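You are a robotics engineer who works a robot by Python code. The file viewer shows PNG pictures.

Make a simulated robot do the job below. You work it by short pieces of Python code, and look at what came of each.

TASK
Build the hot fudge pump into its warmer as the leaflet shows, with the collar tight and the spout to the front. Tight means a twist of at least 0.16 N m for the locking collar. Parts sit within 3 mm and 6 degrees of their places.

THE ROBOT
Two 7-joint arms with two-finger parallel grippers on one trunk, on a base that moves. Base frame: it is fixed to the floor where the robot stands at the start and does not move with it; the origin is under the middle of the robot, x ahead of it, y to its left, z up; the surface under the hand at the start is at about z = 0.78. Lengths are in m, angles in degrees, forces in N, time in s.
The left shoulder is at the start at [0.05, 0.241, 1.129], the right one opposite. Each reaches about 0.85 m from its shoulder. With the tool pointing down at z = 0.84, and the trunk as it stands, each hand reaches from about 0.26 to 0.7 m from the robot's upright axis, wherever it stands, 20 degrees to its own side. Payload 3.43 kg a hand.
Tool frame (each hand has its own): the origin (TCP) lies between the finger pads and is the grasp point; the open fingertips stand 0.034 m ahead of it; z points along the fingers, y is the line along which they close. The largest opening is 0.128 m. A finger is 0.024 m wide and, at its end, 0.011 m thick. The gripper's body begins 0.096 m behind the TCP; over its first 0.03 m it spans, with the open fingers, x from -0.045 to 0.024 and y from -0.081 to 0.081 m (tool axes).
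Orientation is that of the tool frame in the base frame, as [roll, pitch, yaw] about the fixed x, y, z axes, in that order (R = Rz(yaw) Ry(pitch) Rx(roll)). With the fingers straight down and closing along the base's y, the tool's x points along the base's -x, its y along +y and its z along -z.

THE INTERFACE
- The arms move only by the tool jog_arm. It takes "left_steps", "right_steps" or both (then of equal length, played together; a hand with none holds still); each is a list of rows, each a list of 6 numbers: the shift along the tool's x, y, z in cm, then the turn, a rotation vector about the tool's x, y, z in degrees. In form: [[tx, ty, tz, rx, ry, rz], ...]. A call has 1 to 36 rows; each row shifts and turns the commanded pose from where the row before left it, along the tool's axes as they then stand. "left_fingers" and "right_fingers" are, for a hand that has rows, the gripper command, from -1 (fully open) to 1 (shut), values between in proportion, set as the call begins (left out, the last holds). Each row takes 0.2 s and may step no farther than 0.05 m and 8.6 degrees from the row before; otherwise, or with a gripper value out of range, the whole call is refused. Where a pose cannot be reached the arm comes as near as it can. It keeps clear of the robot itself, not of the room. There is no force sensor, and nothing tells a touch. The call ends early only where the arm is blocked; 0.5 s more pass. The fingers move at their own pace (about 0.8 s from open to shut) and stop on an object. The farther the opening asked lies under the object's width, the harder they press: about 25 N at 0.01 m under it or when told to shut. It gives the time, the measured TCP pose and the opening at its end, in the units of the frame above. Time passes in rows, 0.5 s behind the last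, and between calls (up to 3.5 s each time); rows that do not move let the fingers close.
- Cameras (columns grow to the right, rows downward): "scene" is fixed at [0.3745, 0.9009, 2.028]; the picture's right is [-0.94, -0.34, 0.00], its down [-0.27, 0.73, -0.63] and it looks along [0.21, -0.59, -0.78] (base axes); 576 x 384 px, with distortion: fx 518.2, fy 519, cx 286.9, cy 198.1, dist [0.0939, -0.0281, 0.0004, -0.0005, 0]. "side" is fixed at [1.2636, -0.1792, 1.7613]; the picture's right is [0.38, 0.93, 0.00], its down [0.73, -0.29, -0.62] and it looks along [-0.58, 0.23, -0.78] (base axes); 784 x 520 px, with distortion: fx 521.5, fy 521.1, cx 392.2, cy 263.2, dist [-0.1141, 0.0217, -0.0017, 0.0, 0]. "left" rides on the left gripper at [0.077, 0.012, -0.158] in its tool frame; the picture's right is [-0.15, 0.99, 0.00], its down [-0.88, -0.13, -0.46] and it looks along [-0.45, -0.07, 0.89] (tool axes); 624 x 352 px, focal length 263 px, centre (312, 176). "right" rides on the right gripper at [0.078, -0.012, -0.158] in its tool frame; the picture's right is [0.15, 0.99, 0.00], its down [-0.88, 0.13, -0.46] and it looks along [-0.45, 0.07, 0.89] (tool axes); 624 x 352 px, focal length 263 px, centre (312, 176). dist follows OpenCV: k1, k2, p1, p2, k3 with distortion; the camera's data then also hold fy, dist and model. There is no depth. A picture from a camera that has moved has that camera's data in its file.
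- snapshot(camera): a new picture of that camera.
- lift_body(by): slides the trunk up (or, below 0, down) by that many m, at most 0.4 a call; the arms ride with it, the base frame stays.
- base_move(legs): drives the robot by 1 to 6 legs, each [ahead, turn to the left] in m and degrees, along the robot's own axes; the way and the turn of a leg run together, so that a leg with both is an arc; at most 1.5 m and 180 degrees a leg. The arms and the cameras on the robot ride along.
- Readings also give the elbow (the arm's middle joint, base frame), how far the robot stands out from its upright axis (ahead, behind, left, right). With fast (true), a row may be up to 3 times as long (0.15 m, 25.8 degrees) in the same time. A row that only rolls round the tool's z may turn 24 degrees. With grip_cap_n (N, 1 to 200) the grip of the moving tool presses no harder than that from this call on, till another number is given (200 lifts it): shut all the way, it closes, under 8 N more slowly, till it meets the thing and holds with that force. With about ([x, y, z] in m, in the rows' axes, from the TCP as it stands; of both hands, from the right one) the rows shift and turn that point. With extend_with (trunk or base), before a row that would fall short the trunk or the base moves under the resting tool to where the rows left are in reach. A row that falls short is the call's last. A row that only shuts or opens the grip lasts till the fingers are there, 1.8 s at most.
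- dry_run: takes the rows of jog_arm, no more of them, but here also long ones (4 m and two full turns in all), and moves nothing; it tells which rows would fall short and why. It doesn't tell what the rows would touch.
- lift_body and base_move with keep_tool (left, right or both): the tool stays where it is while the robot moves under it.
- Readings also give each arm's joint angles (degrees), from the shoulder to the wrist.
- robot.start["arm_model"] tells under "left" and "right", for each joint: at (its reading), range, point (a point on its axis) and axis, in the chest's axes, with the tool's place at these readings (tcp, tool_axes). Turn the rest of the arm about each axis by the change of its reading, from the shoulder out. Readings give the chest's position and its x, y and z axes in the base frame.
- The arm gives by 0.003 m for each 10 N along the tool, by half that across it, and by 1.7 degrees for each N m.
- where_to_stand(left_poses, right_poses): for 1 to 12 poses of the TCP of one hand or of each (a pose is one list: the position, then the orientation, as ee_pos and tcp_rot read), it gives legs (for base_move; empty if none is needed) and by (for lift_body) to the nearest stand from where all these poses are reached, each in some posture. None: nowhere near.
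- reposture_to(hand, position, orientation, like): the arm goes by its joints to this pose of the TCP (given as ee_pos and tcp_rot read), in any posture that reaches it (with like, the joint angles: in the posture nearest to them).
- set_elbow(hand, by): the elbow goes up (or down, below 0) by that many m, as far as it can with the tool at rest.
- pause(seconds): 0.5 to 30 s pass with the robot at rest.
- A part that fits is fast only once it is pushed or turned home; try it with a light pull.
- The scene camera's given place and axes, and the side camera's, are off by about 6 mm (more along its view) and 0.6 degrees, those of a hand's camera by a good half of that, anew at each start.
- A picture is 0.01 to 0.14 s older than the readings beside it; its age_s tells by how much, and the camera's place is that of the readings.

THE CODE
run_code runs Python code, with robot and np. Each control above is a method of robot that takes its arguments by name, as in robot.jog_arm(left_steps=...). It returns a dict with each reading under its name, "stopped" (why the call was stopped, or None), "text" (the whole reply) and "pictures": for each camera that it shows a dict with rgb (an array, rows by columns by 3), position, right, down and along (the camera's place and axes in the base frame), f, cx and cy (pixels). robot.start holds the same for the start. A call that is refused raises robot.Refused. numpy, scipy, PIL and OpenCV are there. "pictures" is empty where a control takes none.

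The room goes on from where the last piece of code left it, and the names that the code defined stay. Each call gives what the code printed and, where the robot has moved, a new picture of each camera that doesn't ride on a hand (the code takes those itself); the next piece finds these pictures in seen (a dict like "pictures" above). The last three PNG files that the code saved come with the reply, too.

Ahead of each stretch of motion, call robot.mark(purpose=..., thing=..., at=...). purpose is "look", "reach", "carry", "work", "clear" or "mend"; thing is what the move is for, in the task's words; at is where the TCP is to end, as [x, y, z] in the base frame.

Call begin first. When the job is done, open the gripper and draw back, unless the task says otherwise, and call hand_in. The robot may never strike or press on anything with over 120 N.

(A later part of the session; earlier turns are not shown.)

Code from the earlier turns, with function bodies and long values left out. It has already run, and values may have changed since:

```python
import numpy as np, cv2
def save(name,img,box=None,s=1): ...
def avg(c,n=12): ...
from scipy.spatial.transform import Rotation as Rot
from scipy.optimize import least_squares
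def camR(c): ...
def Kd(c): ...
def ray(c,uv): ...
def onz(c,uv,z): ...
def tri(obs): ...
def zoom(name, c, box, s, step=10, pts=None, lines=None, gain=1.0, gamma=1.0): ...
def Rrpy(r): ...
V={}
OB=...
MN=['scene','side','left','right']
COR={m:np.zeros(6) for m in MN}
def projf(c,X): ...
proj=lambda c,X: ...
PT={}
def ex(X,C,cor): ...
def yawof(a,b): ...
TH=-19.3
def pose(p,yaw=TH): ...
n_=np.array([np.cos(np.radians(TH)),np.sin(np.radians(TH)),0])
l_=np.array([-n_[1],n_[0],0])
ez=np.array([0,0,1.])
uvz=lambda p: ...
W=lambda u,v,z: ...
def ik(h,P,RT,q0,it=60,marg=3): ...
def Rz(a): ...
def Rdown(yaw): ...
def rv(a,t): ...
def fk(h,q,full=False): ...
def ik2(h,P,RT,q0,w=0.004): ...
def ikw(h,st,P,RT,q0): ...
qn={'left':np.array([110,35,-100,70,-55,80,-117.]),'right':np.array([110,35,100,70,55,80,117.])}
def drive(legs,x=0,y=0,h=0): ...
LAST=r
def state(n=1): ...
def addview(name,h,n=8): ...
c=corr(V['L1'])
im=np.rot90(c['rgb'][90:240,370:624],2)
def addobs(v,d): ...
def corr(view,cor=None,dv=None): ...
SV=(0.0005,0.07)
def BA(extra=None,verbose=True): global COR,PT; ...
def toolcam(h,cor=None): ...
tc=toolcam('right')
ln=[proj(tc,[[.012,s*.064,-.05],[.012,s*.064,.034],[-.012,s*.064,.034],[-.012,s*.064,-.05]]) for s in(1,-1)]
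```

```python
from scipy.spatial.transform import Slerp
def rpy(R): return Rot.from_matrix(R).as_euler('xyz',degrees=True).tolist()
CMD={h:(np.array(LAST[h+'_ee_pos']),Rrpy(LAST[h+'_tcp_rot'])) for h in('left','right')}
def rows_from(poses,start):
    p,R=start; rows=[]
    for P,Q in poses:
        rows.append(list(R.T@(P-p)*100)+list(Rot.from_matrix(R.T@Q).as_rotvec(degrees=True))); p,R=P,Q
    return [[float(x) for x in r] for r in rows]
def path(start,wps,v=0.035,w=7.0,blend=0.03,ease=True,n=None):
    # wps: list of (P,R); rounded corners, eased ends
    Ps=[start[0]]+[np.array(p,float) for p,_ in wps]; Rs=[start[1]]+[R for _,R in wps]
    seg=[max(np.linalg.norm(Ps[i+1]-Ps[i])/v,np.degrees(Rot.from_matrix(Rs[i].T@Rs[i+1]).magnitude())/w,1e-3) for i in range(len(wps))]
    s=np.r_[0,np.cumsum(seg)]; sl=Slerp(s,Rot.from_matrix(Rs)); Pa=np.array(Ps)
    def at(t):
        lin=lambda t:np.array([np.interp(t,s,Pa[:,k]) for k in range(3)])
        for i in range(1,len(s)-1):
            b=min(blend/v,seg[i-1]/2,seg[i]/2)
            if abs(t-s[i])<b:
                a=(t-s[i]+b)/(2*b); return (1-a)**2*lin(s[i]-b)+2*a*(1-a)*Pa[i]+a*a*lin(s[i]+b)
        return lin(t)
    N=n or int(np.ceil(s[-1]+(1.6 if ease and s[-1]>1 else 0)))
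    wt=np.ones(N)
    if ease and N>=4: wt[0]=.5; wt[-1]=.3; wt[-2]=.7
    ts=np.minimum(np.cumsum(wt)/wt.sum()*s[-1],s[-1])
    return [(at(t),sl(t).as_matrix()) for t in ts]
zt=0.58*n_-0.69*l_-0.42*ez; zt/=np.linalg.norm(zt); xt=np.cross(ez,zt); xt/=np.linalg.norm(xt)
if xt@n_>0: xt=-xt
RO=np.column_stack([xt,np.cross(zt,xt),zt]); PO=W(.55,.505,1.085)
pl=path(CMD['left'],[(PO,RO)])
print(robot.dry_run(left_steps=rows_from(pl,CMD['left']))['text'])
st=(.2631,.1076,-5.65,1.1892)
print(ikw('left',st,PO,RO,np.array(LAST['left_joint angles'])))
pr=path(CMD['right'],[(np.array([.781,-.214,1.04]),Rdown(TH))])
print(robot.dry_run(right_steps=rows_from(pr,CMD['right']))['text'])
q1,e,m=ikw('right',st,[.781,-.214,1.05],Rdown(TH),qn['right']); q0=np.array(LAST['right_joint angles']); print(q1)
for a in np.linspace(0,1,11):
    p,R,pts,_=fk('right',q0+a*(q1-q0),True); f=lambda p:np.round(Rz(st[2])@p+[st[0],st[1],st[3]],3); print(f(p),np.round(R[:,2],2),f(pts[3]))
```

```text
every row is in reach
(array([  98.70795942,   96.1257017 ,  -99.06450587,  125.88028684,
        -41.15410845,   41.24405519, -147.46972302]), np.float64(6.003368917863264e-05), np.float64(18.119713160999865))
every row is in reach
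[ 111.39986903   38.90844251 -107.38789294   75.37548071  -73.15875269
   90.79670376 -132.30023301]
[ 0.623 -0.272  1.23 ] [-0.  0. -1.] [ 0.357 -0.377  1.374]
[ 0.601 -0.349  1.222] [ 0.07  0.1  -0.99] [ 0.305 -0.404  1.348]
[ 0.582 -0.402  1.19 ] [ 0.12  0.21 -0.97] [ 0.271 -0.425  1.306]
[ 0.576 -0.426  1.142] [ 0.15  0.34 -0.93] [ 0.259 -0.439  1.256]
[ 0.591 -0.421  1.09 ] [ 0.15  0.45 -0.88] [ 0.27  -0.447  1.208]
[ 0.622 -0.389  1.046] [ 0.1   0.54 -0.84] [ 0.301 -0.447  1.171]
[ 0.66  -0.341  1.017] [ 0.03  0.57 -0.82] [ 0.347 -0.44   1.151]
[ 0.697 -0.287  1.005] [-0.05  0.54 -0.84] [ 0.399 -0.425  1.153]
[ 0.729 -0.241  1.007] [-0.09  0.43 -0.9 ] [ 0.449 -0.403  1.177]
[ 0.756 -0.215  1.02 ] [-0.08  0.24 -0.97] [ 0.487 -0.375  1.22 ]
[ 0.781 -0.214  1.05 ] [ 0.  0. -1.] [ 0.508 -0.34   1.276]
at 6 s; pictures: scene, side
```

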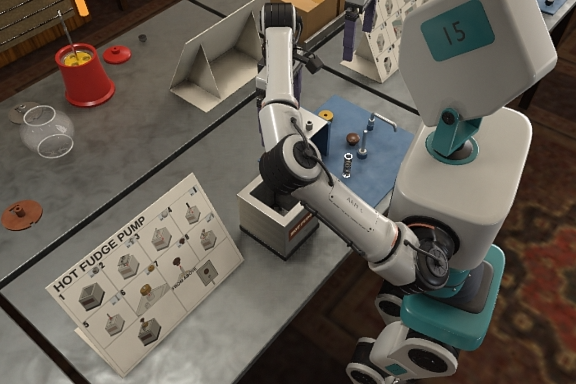

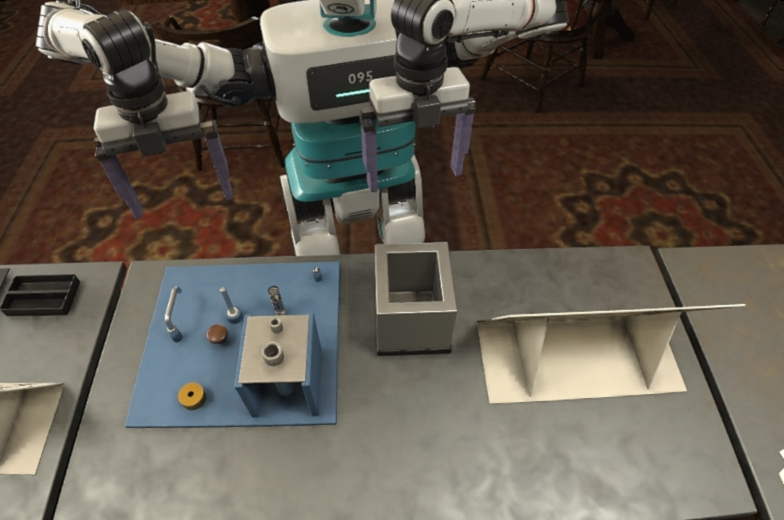

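```python
R0=Rdown(TH)
ps=[(np.array(p),R0) for p in([.781,-.214,1.04],[.781,-.214,.964],[.781,-.214,1.14],[.735,.079,1.14],[.735,.079,.98])]
print(robot.dry_run(right_steps=rows_from(ps,CMD['right']))['text'])
q1,e,m=ikw('right',st,[.775,-.212,1.13],R0,qn['right']); print(q1)
for a in np.linspace(0,1,11):
    p,R,pts,_=fk('right',q0+a*(q1-q0),True); f=lambda p:np.round(Rz(st[2])@p+[st[0],st[1],st[3]],3)
    low=min((f(p+R@np.array([0,s*.075,.034])) for s in(1,-1)),key=lambda x:x[2]); print(f(p),low)
```

```text
right hand would fall short: row 4, 5 (row 4: joint 1, 2 at its end (1 is at the shoulder); short by 0.246 m and 0.0 degrees; no clear posture reaches the last pose from here; it does with the base 0.1 m ahead and 0.0 to the left; it does with the tool turned by [27.0, 13.0, 0.0] degrees about the base axes; with extend_with the robot looks for a place from which the rows are in reach)
[ 122.28560214   35.2964968  -112.44554193   70.07410033  -64.83037845
   96.49387946 -135.32051459]
[ 0.623 -0.272  1.23 ] [ 0.631 -0.198  1.196]
[ 0.598 -0.349  1.226] [ 0.575 -0.416  1.183]
[ 0.576 -0.401  1.197] [ 0.544 -0.454  1.143]
[ 0.573 -0.422  1.151] [ 0.536 -0.462  1.089]
[ 0.591 -0.412  1.104] [ 0.554 -0.441  1.036]
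[ 0.626 -0.377  1.068] [ 0.588 -0.4    0.999]
[ 0.667 -0.325  1.05 ] [ 0.629 -0.35   0.981]
[ 0.703 -0.271  1.049] [ 0.668 -0.304  0.983]
[ 0.732 -0.227  1.062] [ 0.7   -0.273  1.001]
[ 0.756 -0.206  1.086] [ 0.728 -0.265  1.036]
[ 0.775 -0.212  1.13 ] [ 0.8   -0.141  1.096]
at 6 s; pictures: scene, side
```

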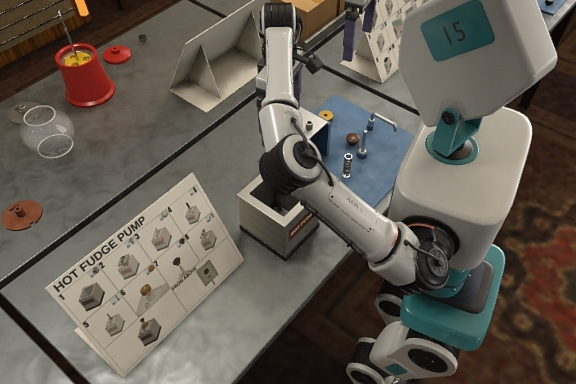

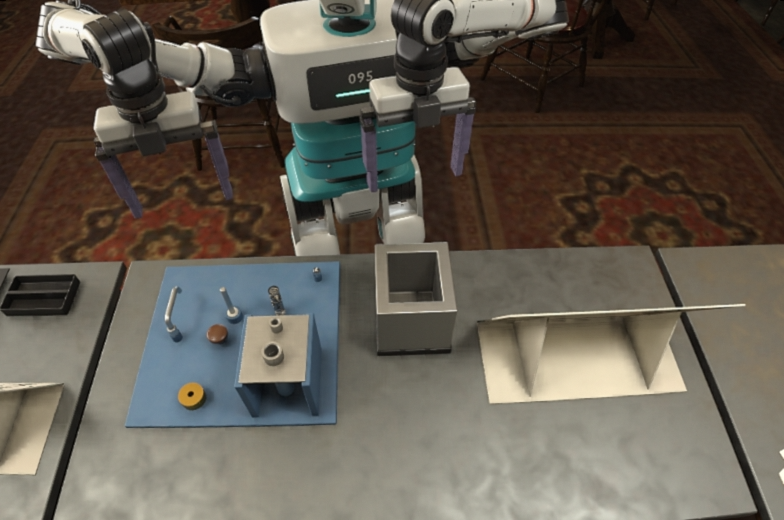

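```python
LOG=[]
def fing(op): return float(np.clip(1-2*op/0.128,-1,1))
def run(h,poses,op=None,**kw):
    global LAST
    rows=rows_from(poses,CMD[h]); a={h+'_steps':rows}
    if op is not None: a[h+'_fingers']=fing(op)
    r=robot.jog_arm(**a,**kw); LAST=r; CMD[h]=poses[-1]
    p=np.array(r[h+'_ee_pos']); R=Rrpy(r[h+'_tcp_rot'])
    print(f"t={r['clock']} stop={r['stopped']} pos={p} uvz={np.round(uvz(p),4)} err(mm)={np.round(uvz(p-CMD[h][0])*1000,1)} rot err={np.round(Rot.from_matrix(R@CMD[h][1].T).as_rotvec(degrees=True),2)} op={r[h+'_opening']} q={r[h+'_joint angles']} chest={r['chest position']}")
    if r['stopped']: print(r['text'])
    LOG.append((h,CMD[h],r)); return r
robot.mark(purpose='clear',thing='warmer (left hand out of the way)',at=PO.tolist())
r=run('left',pl); print(r['pictures'].keys())
robot.mark(purpose='reach',thing='pump lid',at=[0.781,-0.214,0.965])
try:
    r=robot.reposture_to(hand='right',position=[.775,-.212,1.13],orientation=rpy(R0),like=[float(x) for x in q1]); LAST=r; print(r['text'])
    CMD['right']=(np.array([.775,-.212,1.13]),R0)
except robot.Refused as e: print('refused',e)
c=addview('L2','left'); zoom('a.png',c,(0,0,624,352),2,step=0,pts=proj(c,list(PT.values())))
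c=addview('R2','right'); zoom('b.png',c,(0,0,624,352),2,step=0,pts=proj(c,list(PT.values())))
```

```text
t=9.2 stop=None pos=[0.6849 0.2943 1.0864] uvz=[0.5491 0.5041 1.0864] err(mm)=[-0.9 -0.9  1.4] rot err=[ 0.03 -0.31  0.35] op=0.1281 q=[97.5, 96.5, -98.1, 126.4, -41.4, 40.5, -147.4] chest=[0.2626, 0.1075, 1.1892]
dict_keys([])
clock: 14.5
left_ee_pos: [0.6851, 0.2941, 1.0865]
left_tcp_rot: [-115.0, 0.2, -158.8]
left_opening: 0.1281
left_joint angles: [99.7, 96.4, -99.7, 126.4, -41.9, 41.0, -146.6]
left_elbow: [0.3521, 0.6525, 1.1824]
right_ee_pos: [0.7749, -0.2135, 1.1297]
right_tcp_rot: [179.9, 0.3, 160.5]
right_opening: 0.128
right_joint angles: [119.9, 36.3, -107.7, 70.5, -67.9, 98.5, -134.0]
right_elbow: [0.5026, -0.3281, 1.3138]
trunk travel left (down, up): [-0.36, 0.041]
robot x, y, heading: [0.2597, 0.1096, -5.6]
stands out: [0.587, 0.28, 0.612, 0.479]
chest position: [0.2635, 0.1082, 1.1889]
chest axes: [[0.9951, -0.0989, 0.0002], [0.0989, 0.9951, 0.0002], [-0.0002, -0.0001, 1.0]]
at 15 s; pictures: scene, side, a.png, b.png
```

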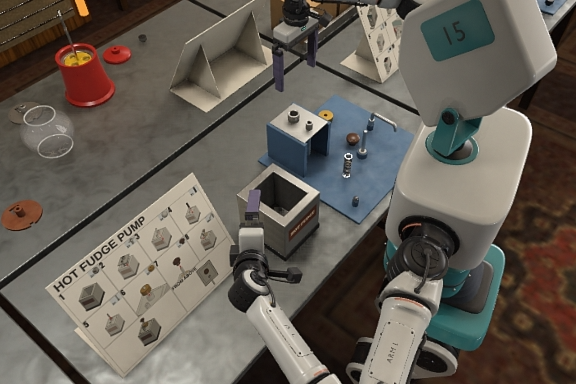

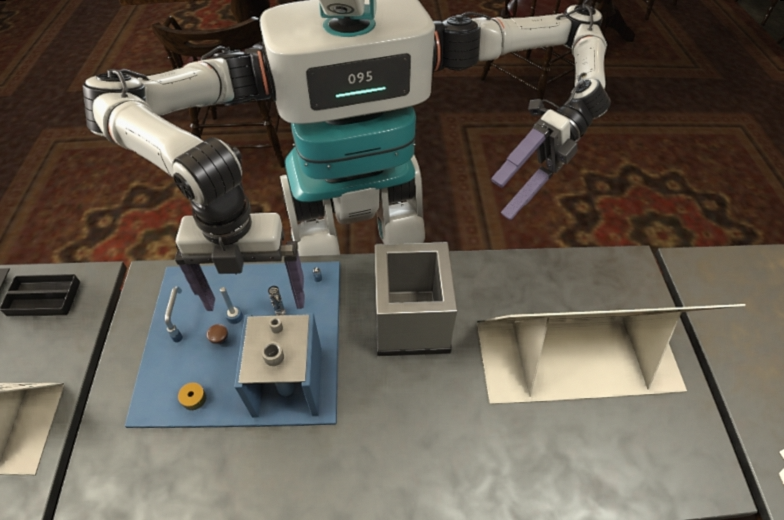

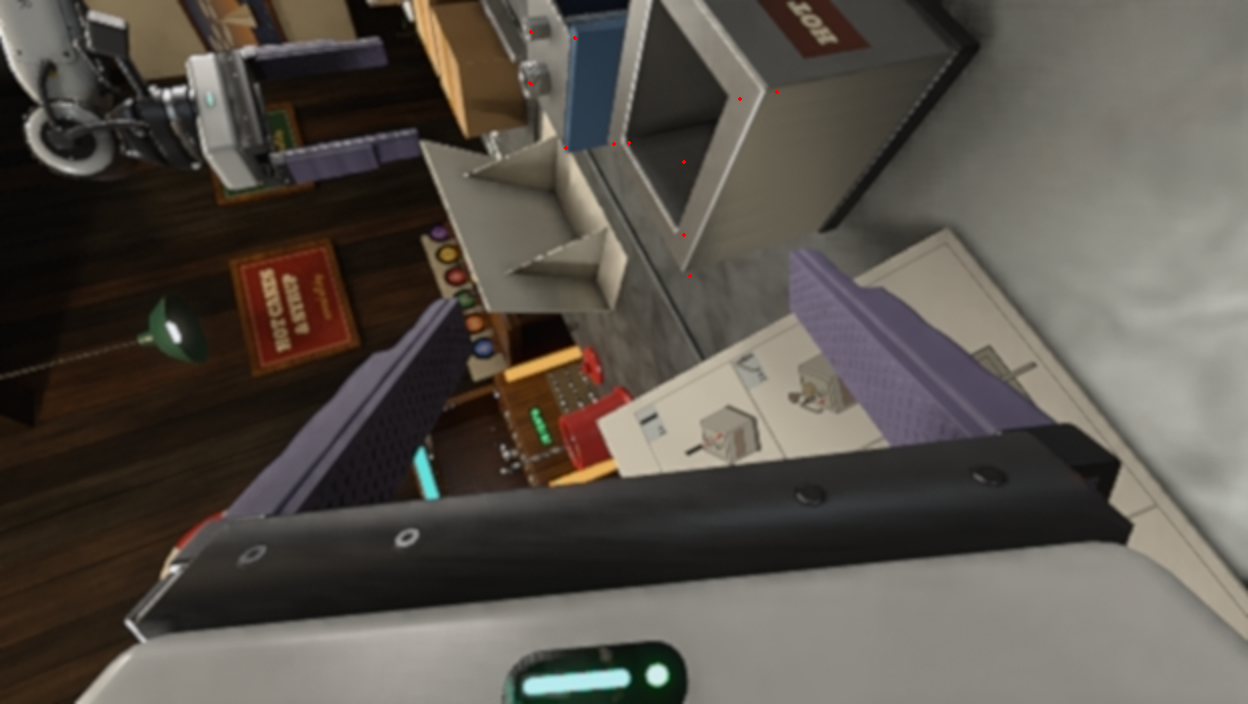

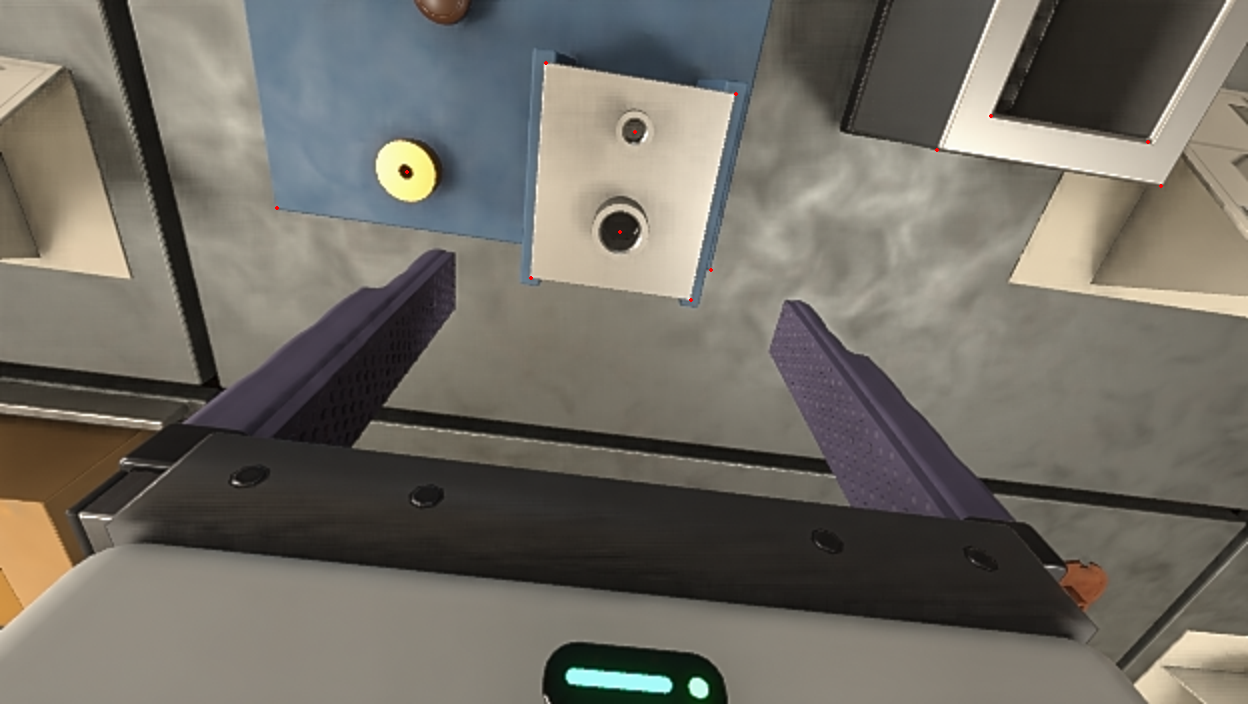

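```python
c=corr(V['L2']); zoom('a.png',c,(215,0,425,185),7,gamma=.8)
c=corr(V['R2']); zoom('b.png',c,(175,15,400,185),7); zoom('c.png',c,(410,0,624,110),6)
for k in PT: print(k,np.round(proj(c,PT[k])[0],1),np.round(proj(corr(V['L2']),PT[k])[0],1))
for k in['L0','L1','L2','R0','R1','R2']:
    v=V[k]; print(k,np.round(v['Rm'].T@(v['cam']['position']-v['p']),4),np.round(camR(v['cam'])@v['Rm'],4).tolist())
```

```text
matFR [  87.6 -226.7] [ 292.2 -256.2]
matFL [ 420.8 -154. ] [ 424.2 -164.1]
matBR [138.1 103.7] [280.3 -15.7]
matBL [355.  134.6] [341.5  80.7]
ball [ 380.3 -122.9] [ 370.  -125.8]
springT [308.3 -57.9] [303.5 -72.9]
rodT [219.7 -69.3] [271.1 -93.1]
pistonT [238.  -47.7] [311.2 -93.1]
collarT [202.9  85.4] [291.1  -8.8]
knob [220.7  -5. ] [301.9 -65.2]
neckT [309.7 115.6] [264.5  41.2]
sockT [317.1  65.6] [264.9  15.4]
lidFR [272.5  31.1] [265.3 -16.7]
lidFL [367.3  46.6] [286.8  18.7]
lidBL [344.8 149.3] [282.4  73.7]
lidBR [265.1 138.7] [265.2  41.5]
wFR [ 542.1 -114. ] [325.6 -37. ]
wFL [683.5 -82.1] [388.   45.4]
wBL [579.8  92.6] [344.7 137.7]
wBR [468.2  74.5] [306.4  71.6]
iFR [552.3 -76.7] [330.2  -5.2]
iFL [644.8 -57. ] [369.4  48.9]
iBL [573.5  70.5] [341.3 117. ]
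iBR [495.1  57.5] [314.  71.]
spoutNut [148.8 -22.9] [279.1 -89.8]
L0 [ 0.079   0.0131 -0.1592] [[-0.1447, 0.9894, 0.0013], [-0.8801, -0.1281, -0.4573], [-0.4523, -0.0673, 0.8894]]
L1 [ 0.0774  0.0115 -0.1589] [[-0.1443, 0.9896, 0.0006], [-0.8805, -0.1282, -0.4564], [-0.4515, -0.0664, 0.8898]]
L2 [ 0.0771  0.0119 -0.1566] [[-0.1489, 0.9888, -0.0001], [-0.8805, -0.1328, -0.4551], [-0.4501, -0.0677, 0.8904]]
R0 [ 0.077  -0.0116 -0.1588] [[0.1471, 0.9891, -0.0015], [-0.8797, 0.13, -0.4574], [-0.4522, 0.0687, 0.8892]]
R1 [ 0.0773 -0.0112 -0.1572] [[0.143, 0.9898, -0.0009], [-0.8809, 0.1268, -0.456], [-0.4512, 0.0659, 0.89]]
R2 [ 0.0778 -0.0108 -0.1586] [[0.1457, 0.9894, 0.0003], [-0.8816, 0.13, -0.4538], [-0.4489, 0.0659, 0.8911]]
at 15 s; pictures: a.png, b.png, c.png
```

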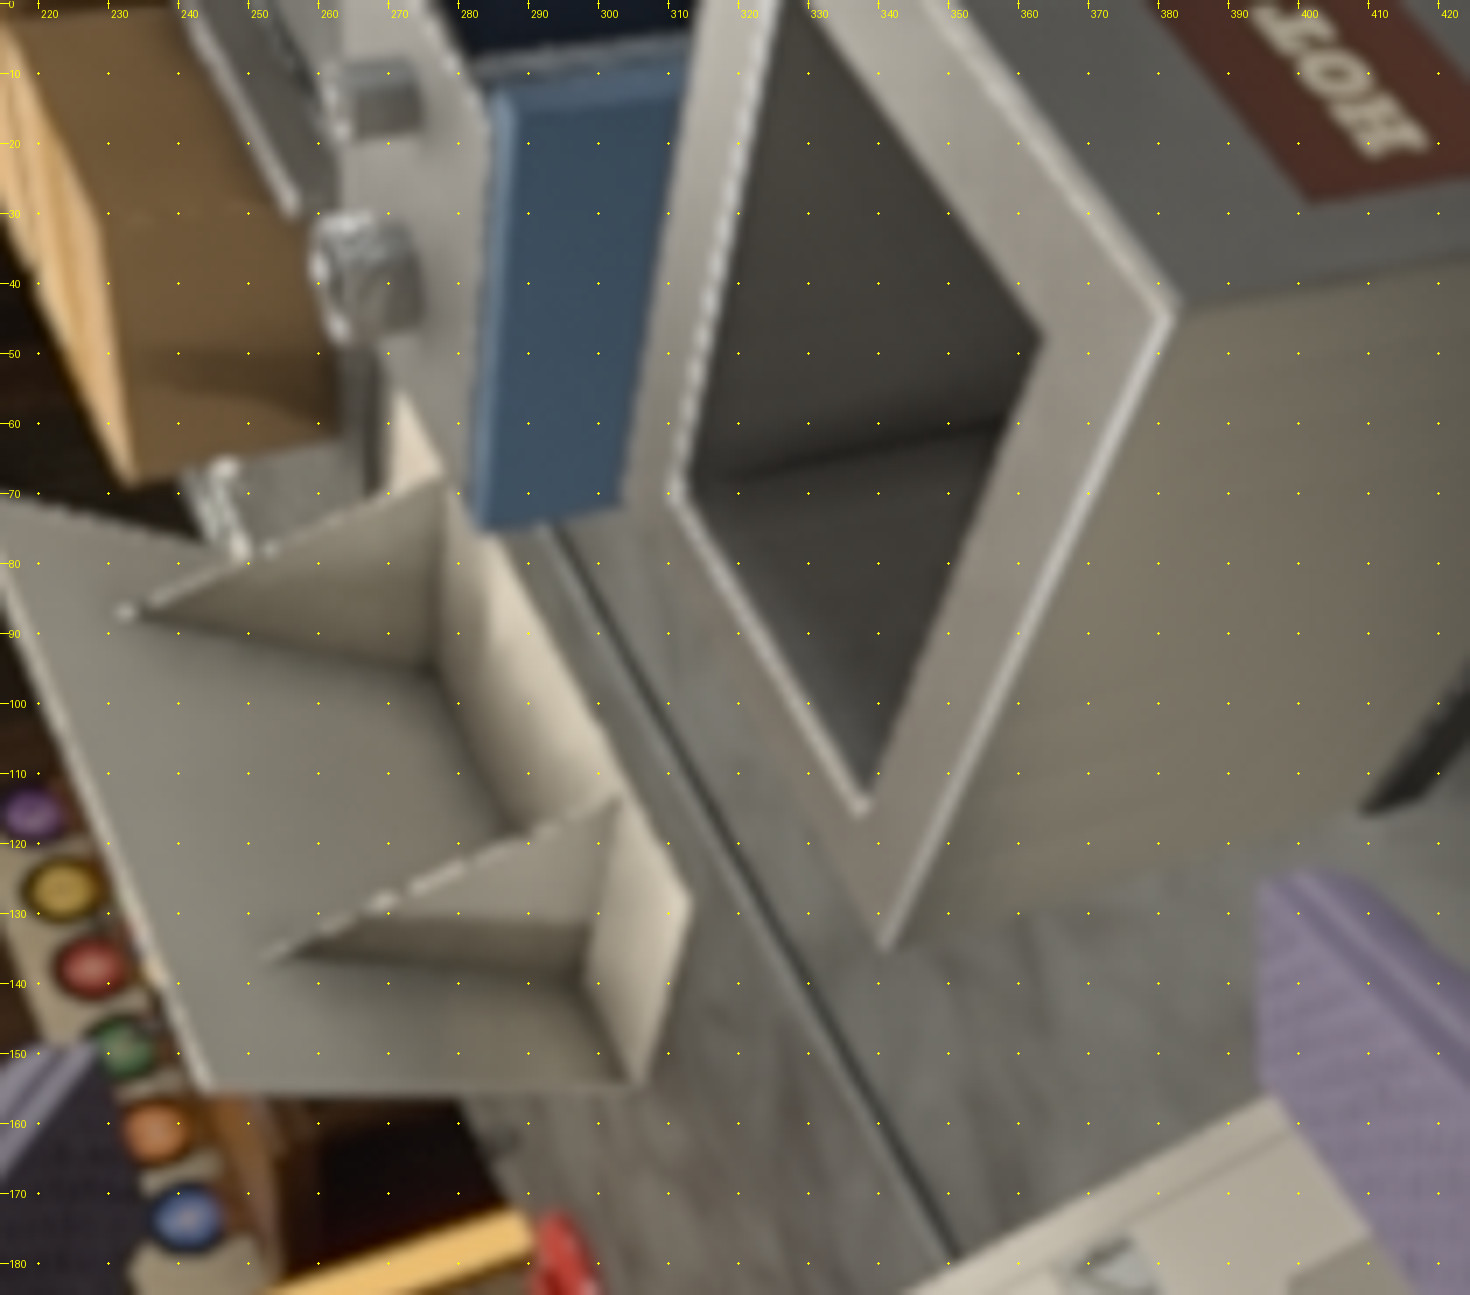

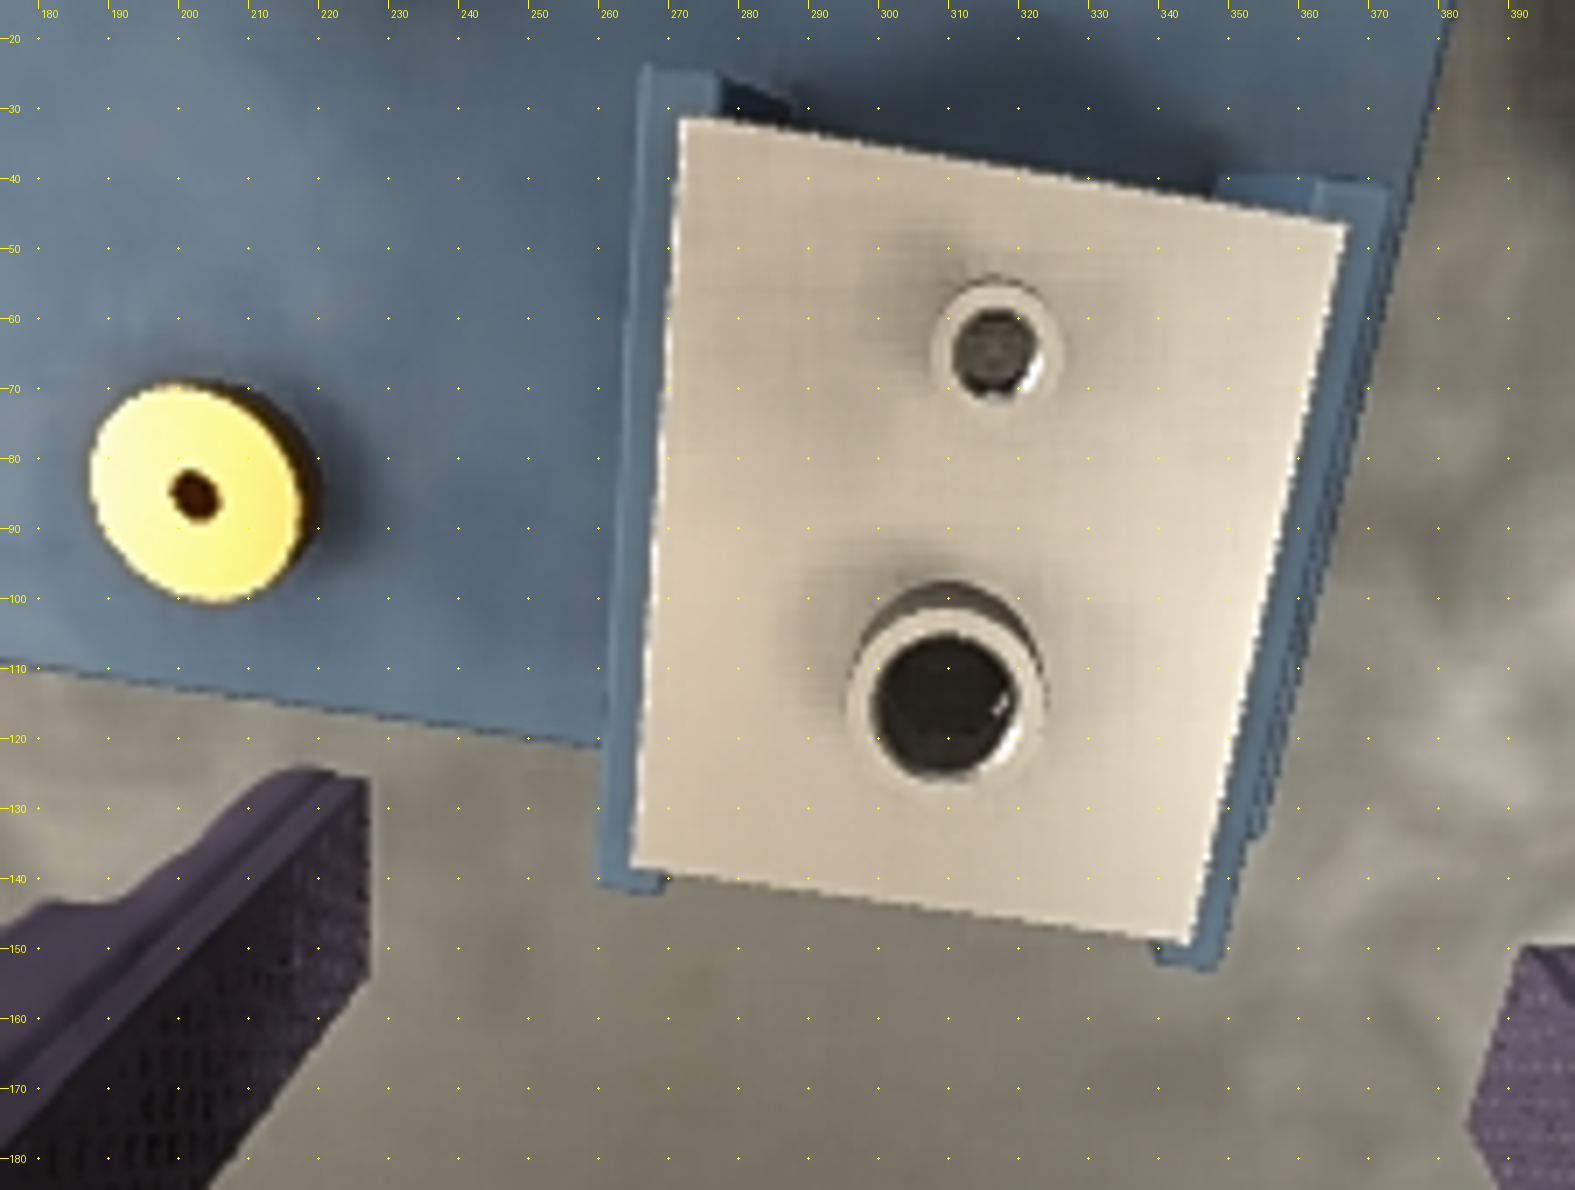

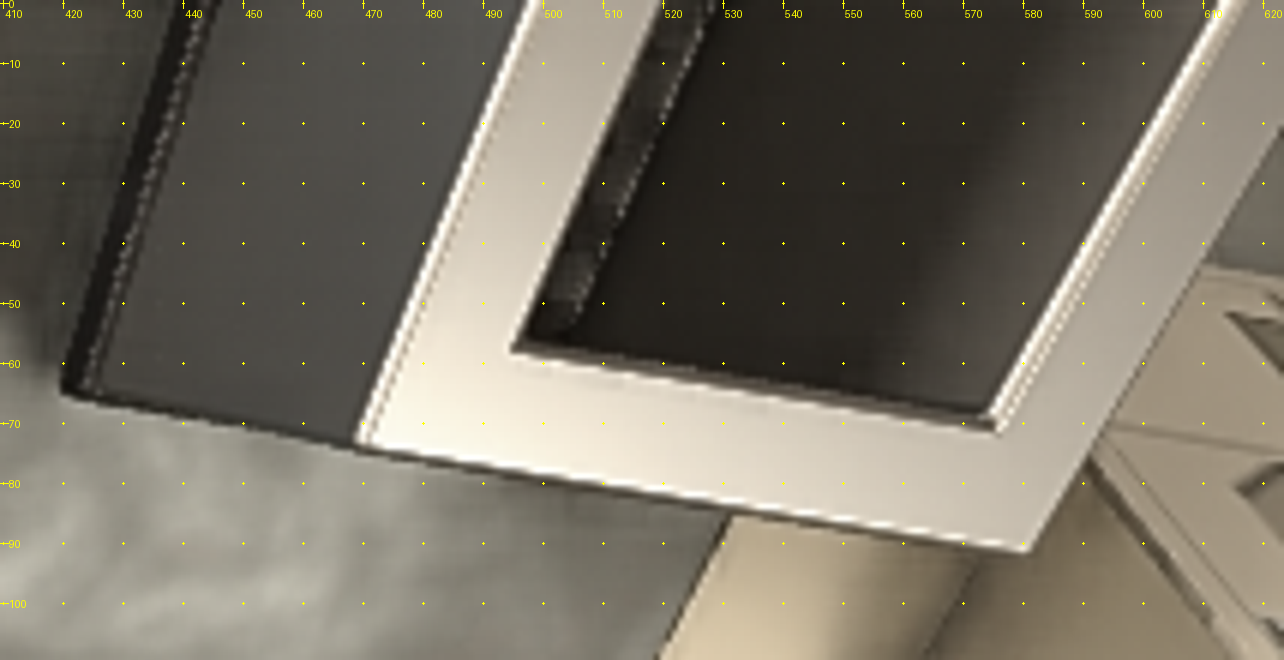

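```python
addobs('R2',{'collarT':(202.4,85.2),'neckT':(309.6,115.7),'sockT':(316.8,65.2),'lidFR':(271.4,31.2),'lidFL':(367,46.8),'lidBL':(344.3,149.4),'lidBR':(264.6,138.3),'wBR':(469,73.8),'wBL':(581,91.7),'iBR':(494.8,57.8),'iBL':(575,71)})
addobs('L2',{'wFL':(382.5,44.3),'wBL':(340.8,135.5),'iFL':(364,48),'iBL':(337.7,115),'iBR':(311.6,69.7),'neckT':(262.3,39.5),'sockT':(262.5,14)})
FT={'right':[((.012,-.064,.034),(227.2,125.7)),((-.012,-.064,.034),(227.3,153.9)),((.012,.064,.034),(392,149.5)),((-.012,.064,.034),(384,175.6))],
    'left':[((.012,.064,.034),(394.3,125.3)),((-.012,.064,.034),(394.3,153.3)),((.012,-.064,.034),(229.2,149.3)),((-.012,-.064,.034),(237.2,175))]}
def toolcam0(h):
    vs=[v for v in V.values() if v['mount']==h]
    pos=np.mean([v['Rm'].T@(v['cam']['position']-v['p']) for v in vs],0); Rc=Rot.from_matrix([camR(v['cam'])@v['Rm'] for v in vs]).mean().as_matrix()
    c=dict(vs[-1]['cam']); c.update(position=pos,right=Rc[0],down=Rc[1],along=Rc[2]); return c
TC0={h:toolcam0(h) for h in('left','right')}
def toolcam(h,cor=None): return corr(dict(cam=TC0[h],mount=h,Rm=np.eye(3)),cor)
def ex2(X,C,cor):
    r=ex(X,C,cor)
    for h in FT:
        tc=toolcam(h,cor); r+=list(((projf(tc,np.array([a for a,_ in FT[h]]))-np.array([b for _,b in FT[h]]))/0.8).ravel())
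    return r
o=BA(ex2)
for h in FT: print(np.round(projf(toolcam(h),np.array([a for a,_ in FT[h]]))-np.array([b for _,b in FT[h]]),1).tolist())
```

```text
scene [ 4.5 -9.2 -1.6] [ 0.43 -0.51  0.41]
side [-3.5 -3.5 -0.1] [ 0.03 -0.5   0.23]
left [-1.  -1.4 -2. ] [-0.12 -0.04 -0.04]
right [ 0.7  1.7 -1.8] [-0.06 -0.18 -0.04]
L0 [-0.3 -0.1 -0.2] [ 0.03 -0.03  0.  ]
R0 [ 0.2  0.2 -0.1] [-0.06  0.02 -0.  ]
L1 [ 0.1 -0.4 -0. ] [0.02 0.04 0.02]
R1 [-0.1 -0.1 -0.2] [ 0.01 -0.03  0.  ]
L2 [-0.1  0.5 -0.2] [-0.05 -0.04 -0.03]
R2 [0.1 0.1 0.2] [0.02 0.01 0.01]
matFR [ 0.3657 -0.406   0.7859] maxres 0.4
matFL [ 0.5035 -0.0124  0.7857] maxres 0.4
matBR [ 0.7398 -0.5391  0.786 ] maxres 0.4
matBL [ 0.8791 -0.1438  0.7859] maxres 0.1
ball [ 0.5332 -0.0746  0.8167] maxres 0.5
springT [ 0.5923 -0.1798  0.8729] maxres 0.2
rodT [ 0.5685 -0.2781  0.8947] maxres 0.3
pistonT [ 0.5681 -0.2781  0.8093] maxres 0.3
collarT [ 0.7303 -0.3958  0.8108] maxres 0.2
knob [ 0.6119 -0.3197  0.8115] maxres 0.2
neckT [ 0.7811 -0.2152  0.9568] maxres 0.2
sockT [ 0.7248 -0.1952  0.9559] maxres 0.2
lidFR [ 0.6794 -0.2406  0.9333] maxres 0.4
lidFL [ 0.7177 -0.1313  0.9332] maxres 0.4
lidBL [ 0.8451 -0.1765  0.9334] maxres 0.2
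lidBR [ 0.807  -0.2855  0.9333] maxres 0.4
wFR [0.6131 0.0404 0.9472] maxres 0.4
wFL [0.6633 0.1803 0.9475] maxres 0.7
wBL [0.8201 0.125  0.9476] maxres 0.5
wBR [ 0.7709 -0.015   0.9473] maxres 0.4
iFR [0.6428 0.0555 0.9471] maxres 0.5
iFL [0.6768 0.1505 0.9474] maxres 0.6
iBL [0.7912 0.1102 0.948 ] maxres 0.5
iBR [0.7581 0.0146 0.9471] maxres 0.7
spoutNut [ 0.5751 -0.4085  0.8276] maxres 0.3
[[0.2, 0.0], [0.1, 0.9], [-0.2, -0.7], [-0.4, 0.0]]
[[-0.5, -0.5], [-0.3, 0.7], [0.2, -1.2], [0.5, -0.0]]
at 15 s; pictures: none, as the robot has not moved
```

```python
# take the commanded pose from the camera's pose (steadier than the readings)
def tcp_from_cam(cam,h):
    t=TC0[h]; R=camR(cam).T@camR(t); R=Rot.from_matrix(R).as_matrix(); return np.array(cam['position'])-R@t['position'],R
p,R=tcp_from_cam(V['R2']['cam'],'right'); print(p,rpy(R),CMD['right'][0])
nk=PT['neckT']
r=run('right',path(CMD['right'],[(np.array([nk[0],nk[1],1.005]),R0)]),op=0.062)
c=addview('R3','right'); p,R=tcp_from_cam(V['R3']['cam'],'right'); print(p,rpy(R),CMD['right'][0])
zoom('a.png',c,(215,40,415,230),7,pts=proj(c,list(PT.values())))
c=addview('L3','left'); zoom('b.png',c,(180,0,320,100),10,gamma=.8)
```

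```text
[ 0.77426603 -0.21301919  1.12995975] [179.97467547054111, 0.18306247344365245, 160.5274530229278] [ 0.775 -0.212  1.13 ]
t=16.2 stop=None pos=[ 0.7816 -0.2145  1.0053] uvz=[0.8086 0.0559 1.0053] err(mm)=[0.2 0.9 0.3] rot err=[-0.07 -0.19 -0.  ] op=0.0619 q=[110.3, 39.1, -113.1, 77.7, -72.7, 83.8, -131.8] chest=[0.2637, 0.1069, 1.1877]
[ 0.78136602 -0.21538858  1.00538853] [-179.8536055313937, 0.1549962905669391, 160.64053540755344] [ 0.78109623 -0.2152459   1.005     ]
at 16 s; pictures: scene, side, a.png, b.png
```

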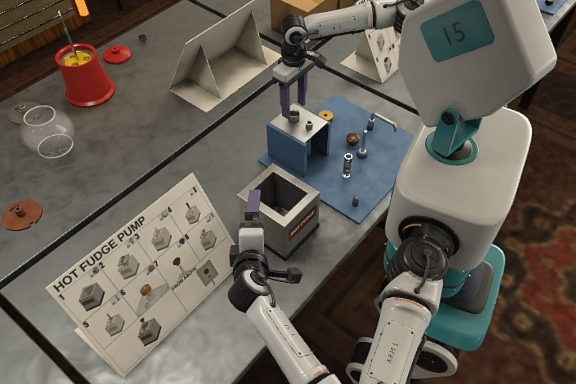

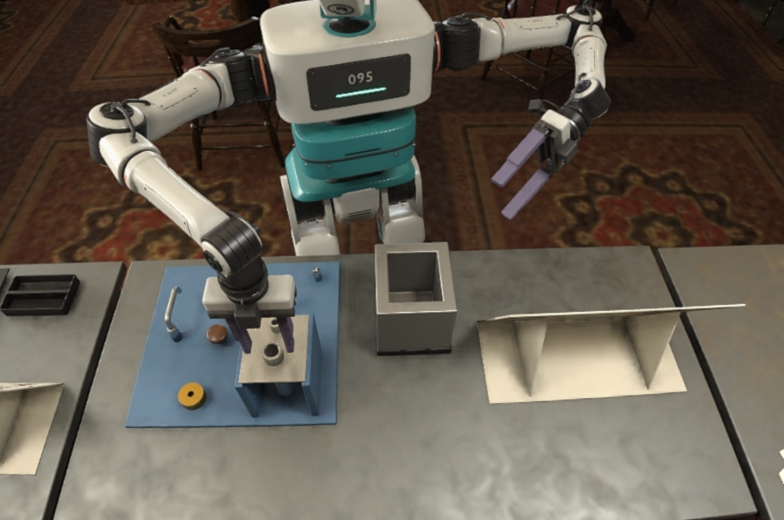

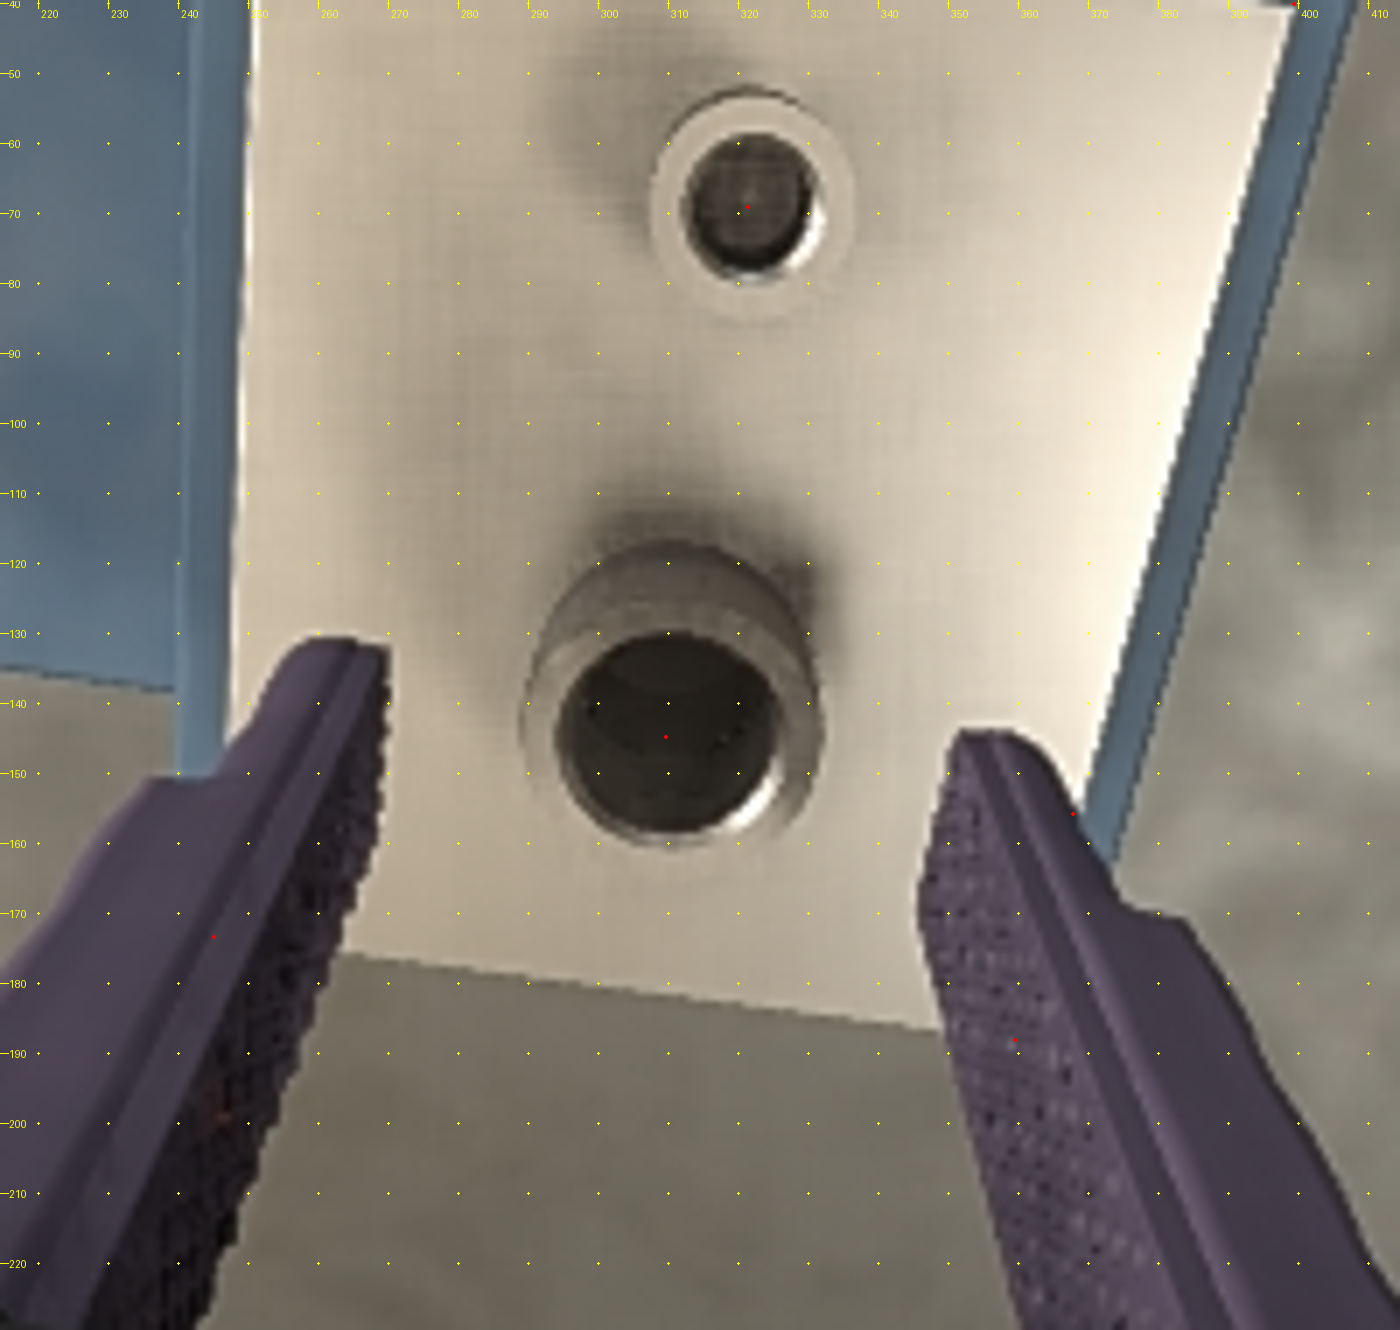

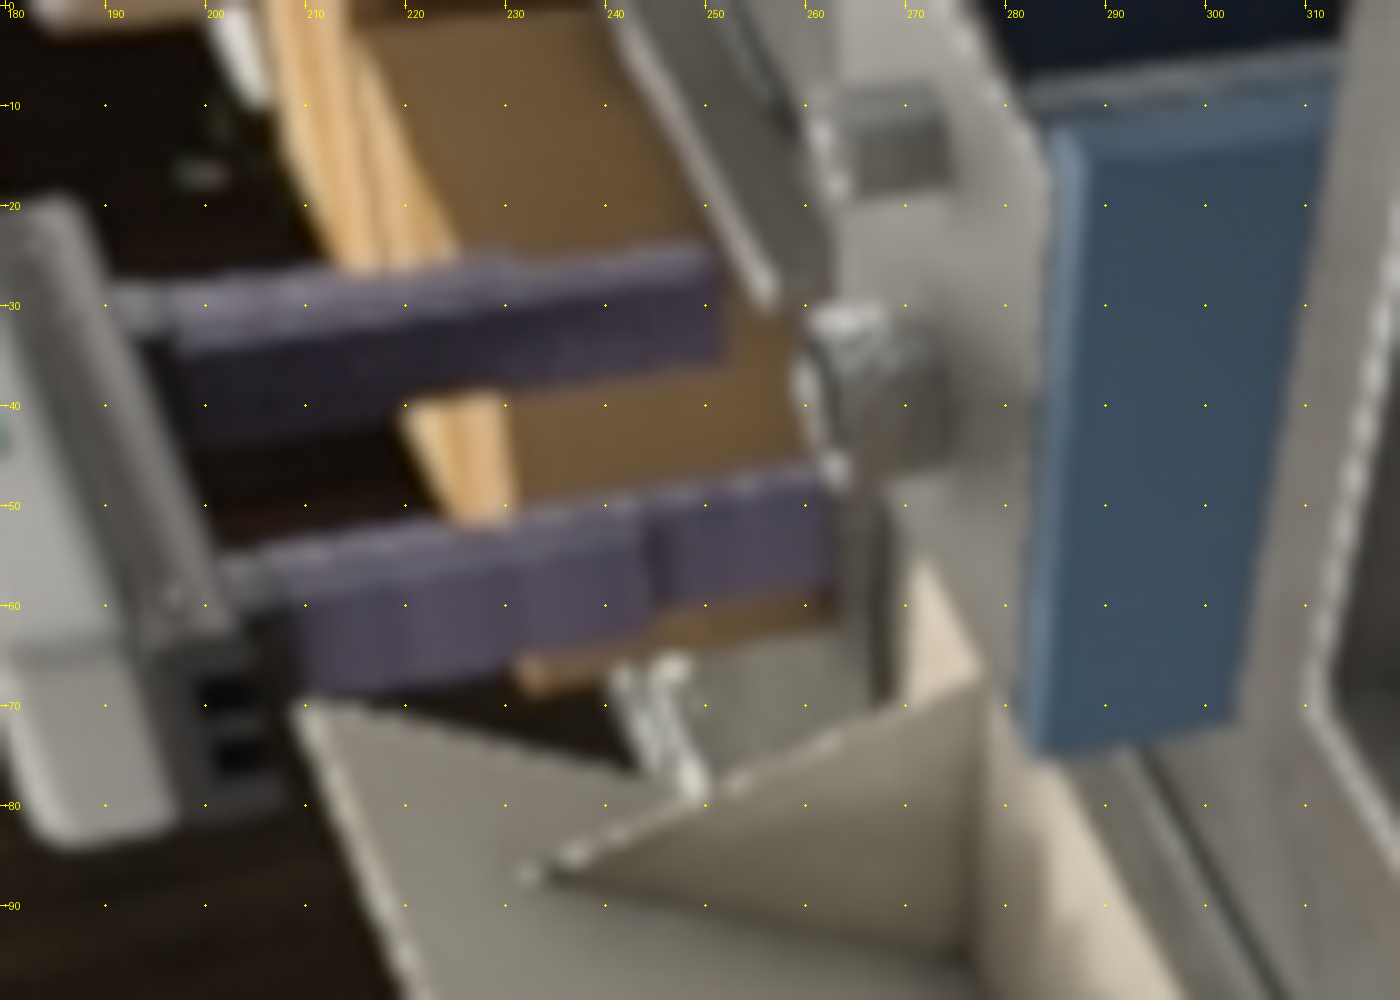

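```python
def circ(c,r,n=72,R=None):
    t=np.linspace(0,2*np.pi,n+1); P=np.stack([r*np.cos(t),r*np.sin(t),0*t],1)
    return np.array(c)+(P if R is None else P@R.T)
def fingers(p,R,op):
    return [np.array([[.012,s*op/2,-.05],[.012,s*op/2,.034],[-.012,s*op/2,.034],[-.012,s*op/2,-.05]])@R.T+p for s in(1,-1)]
c=corr(V['R3']); 
ln=[proj(c,circ(PT['neckT'],r)) for r in(.0135,.018)]+[proj(c,circ(PT['sockT'],r)) for r in(.0075,.0105)]+[proj(c,[PT[k] for k in['lidFR','lidFL','lidBL','lidBR','lidFR']])]
zoom('a.png',c,(230,0,420,195),7,lines=ln)
c=corr(V['L3']); zoom('b.png',c,(180,0,320,100),10,gamma=.8,lines=[proj(c,f) for f in fingers(p,R,.062)]+[proj(c,circ(PT['neckT'],.018))])
```

```text
at 16 s; pictures: a.png, b.png
```

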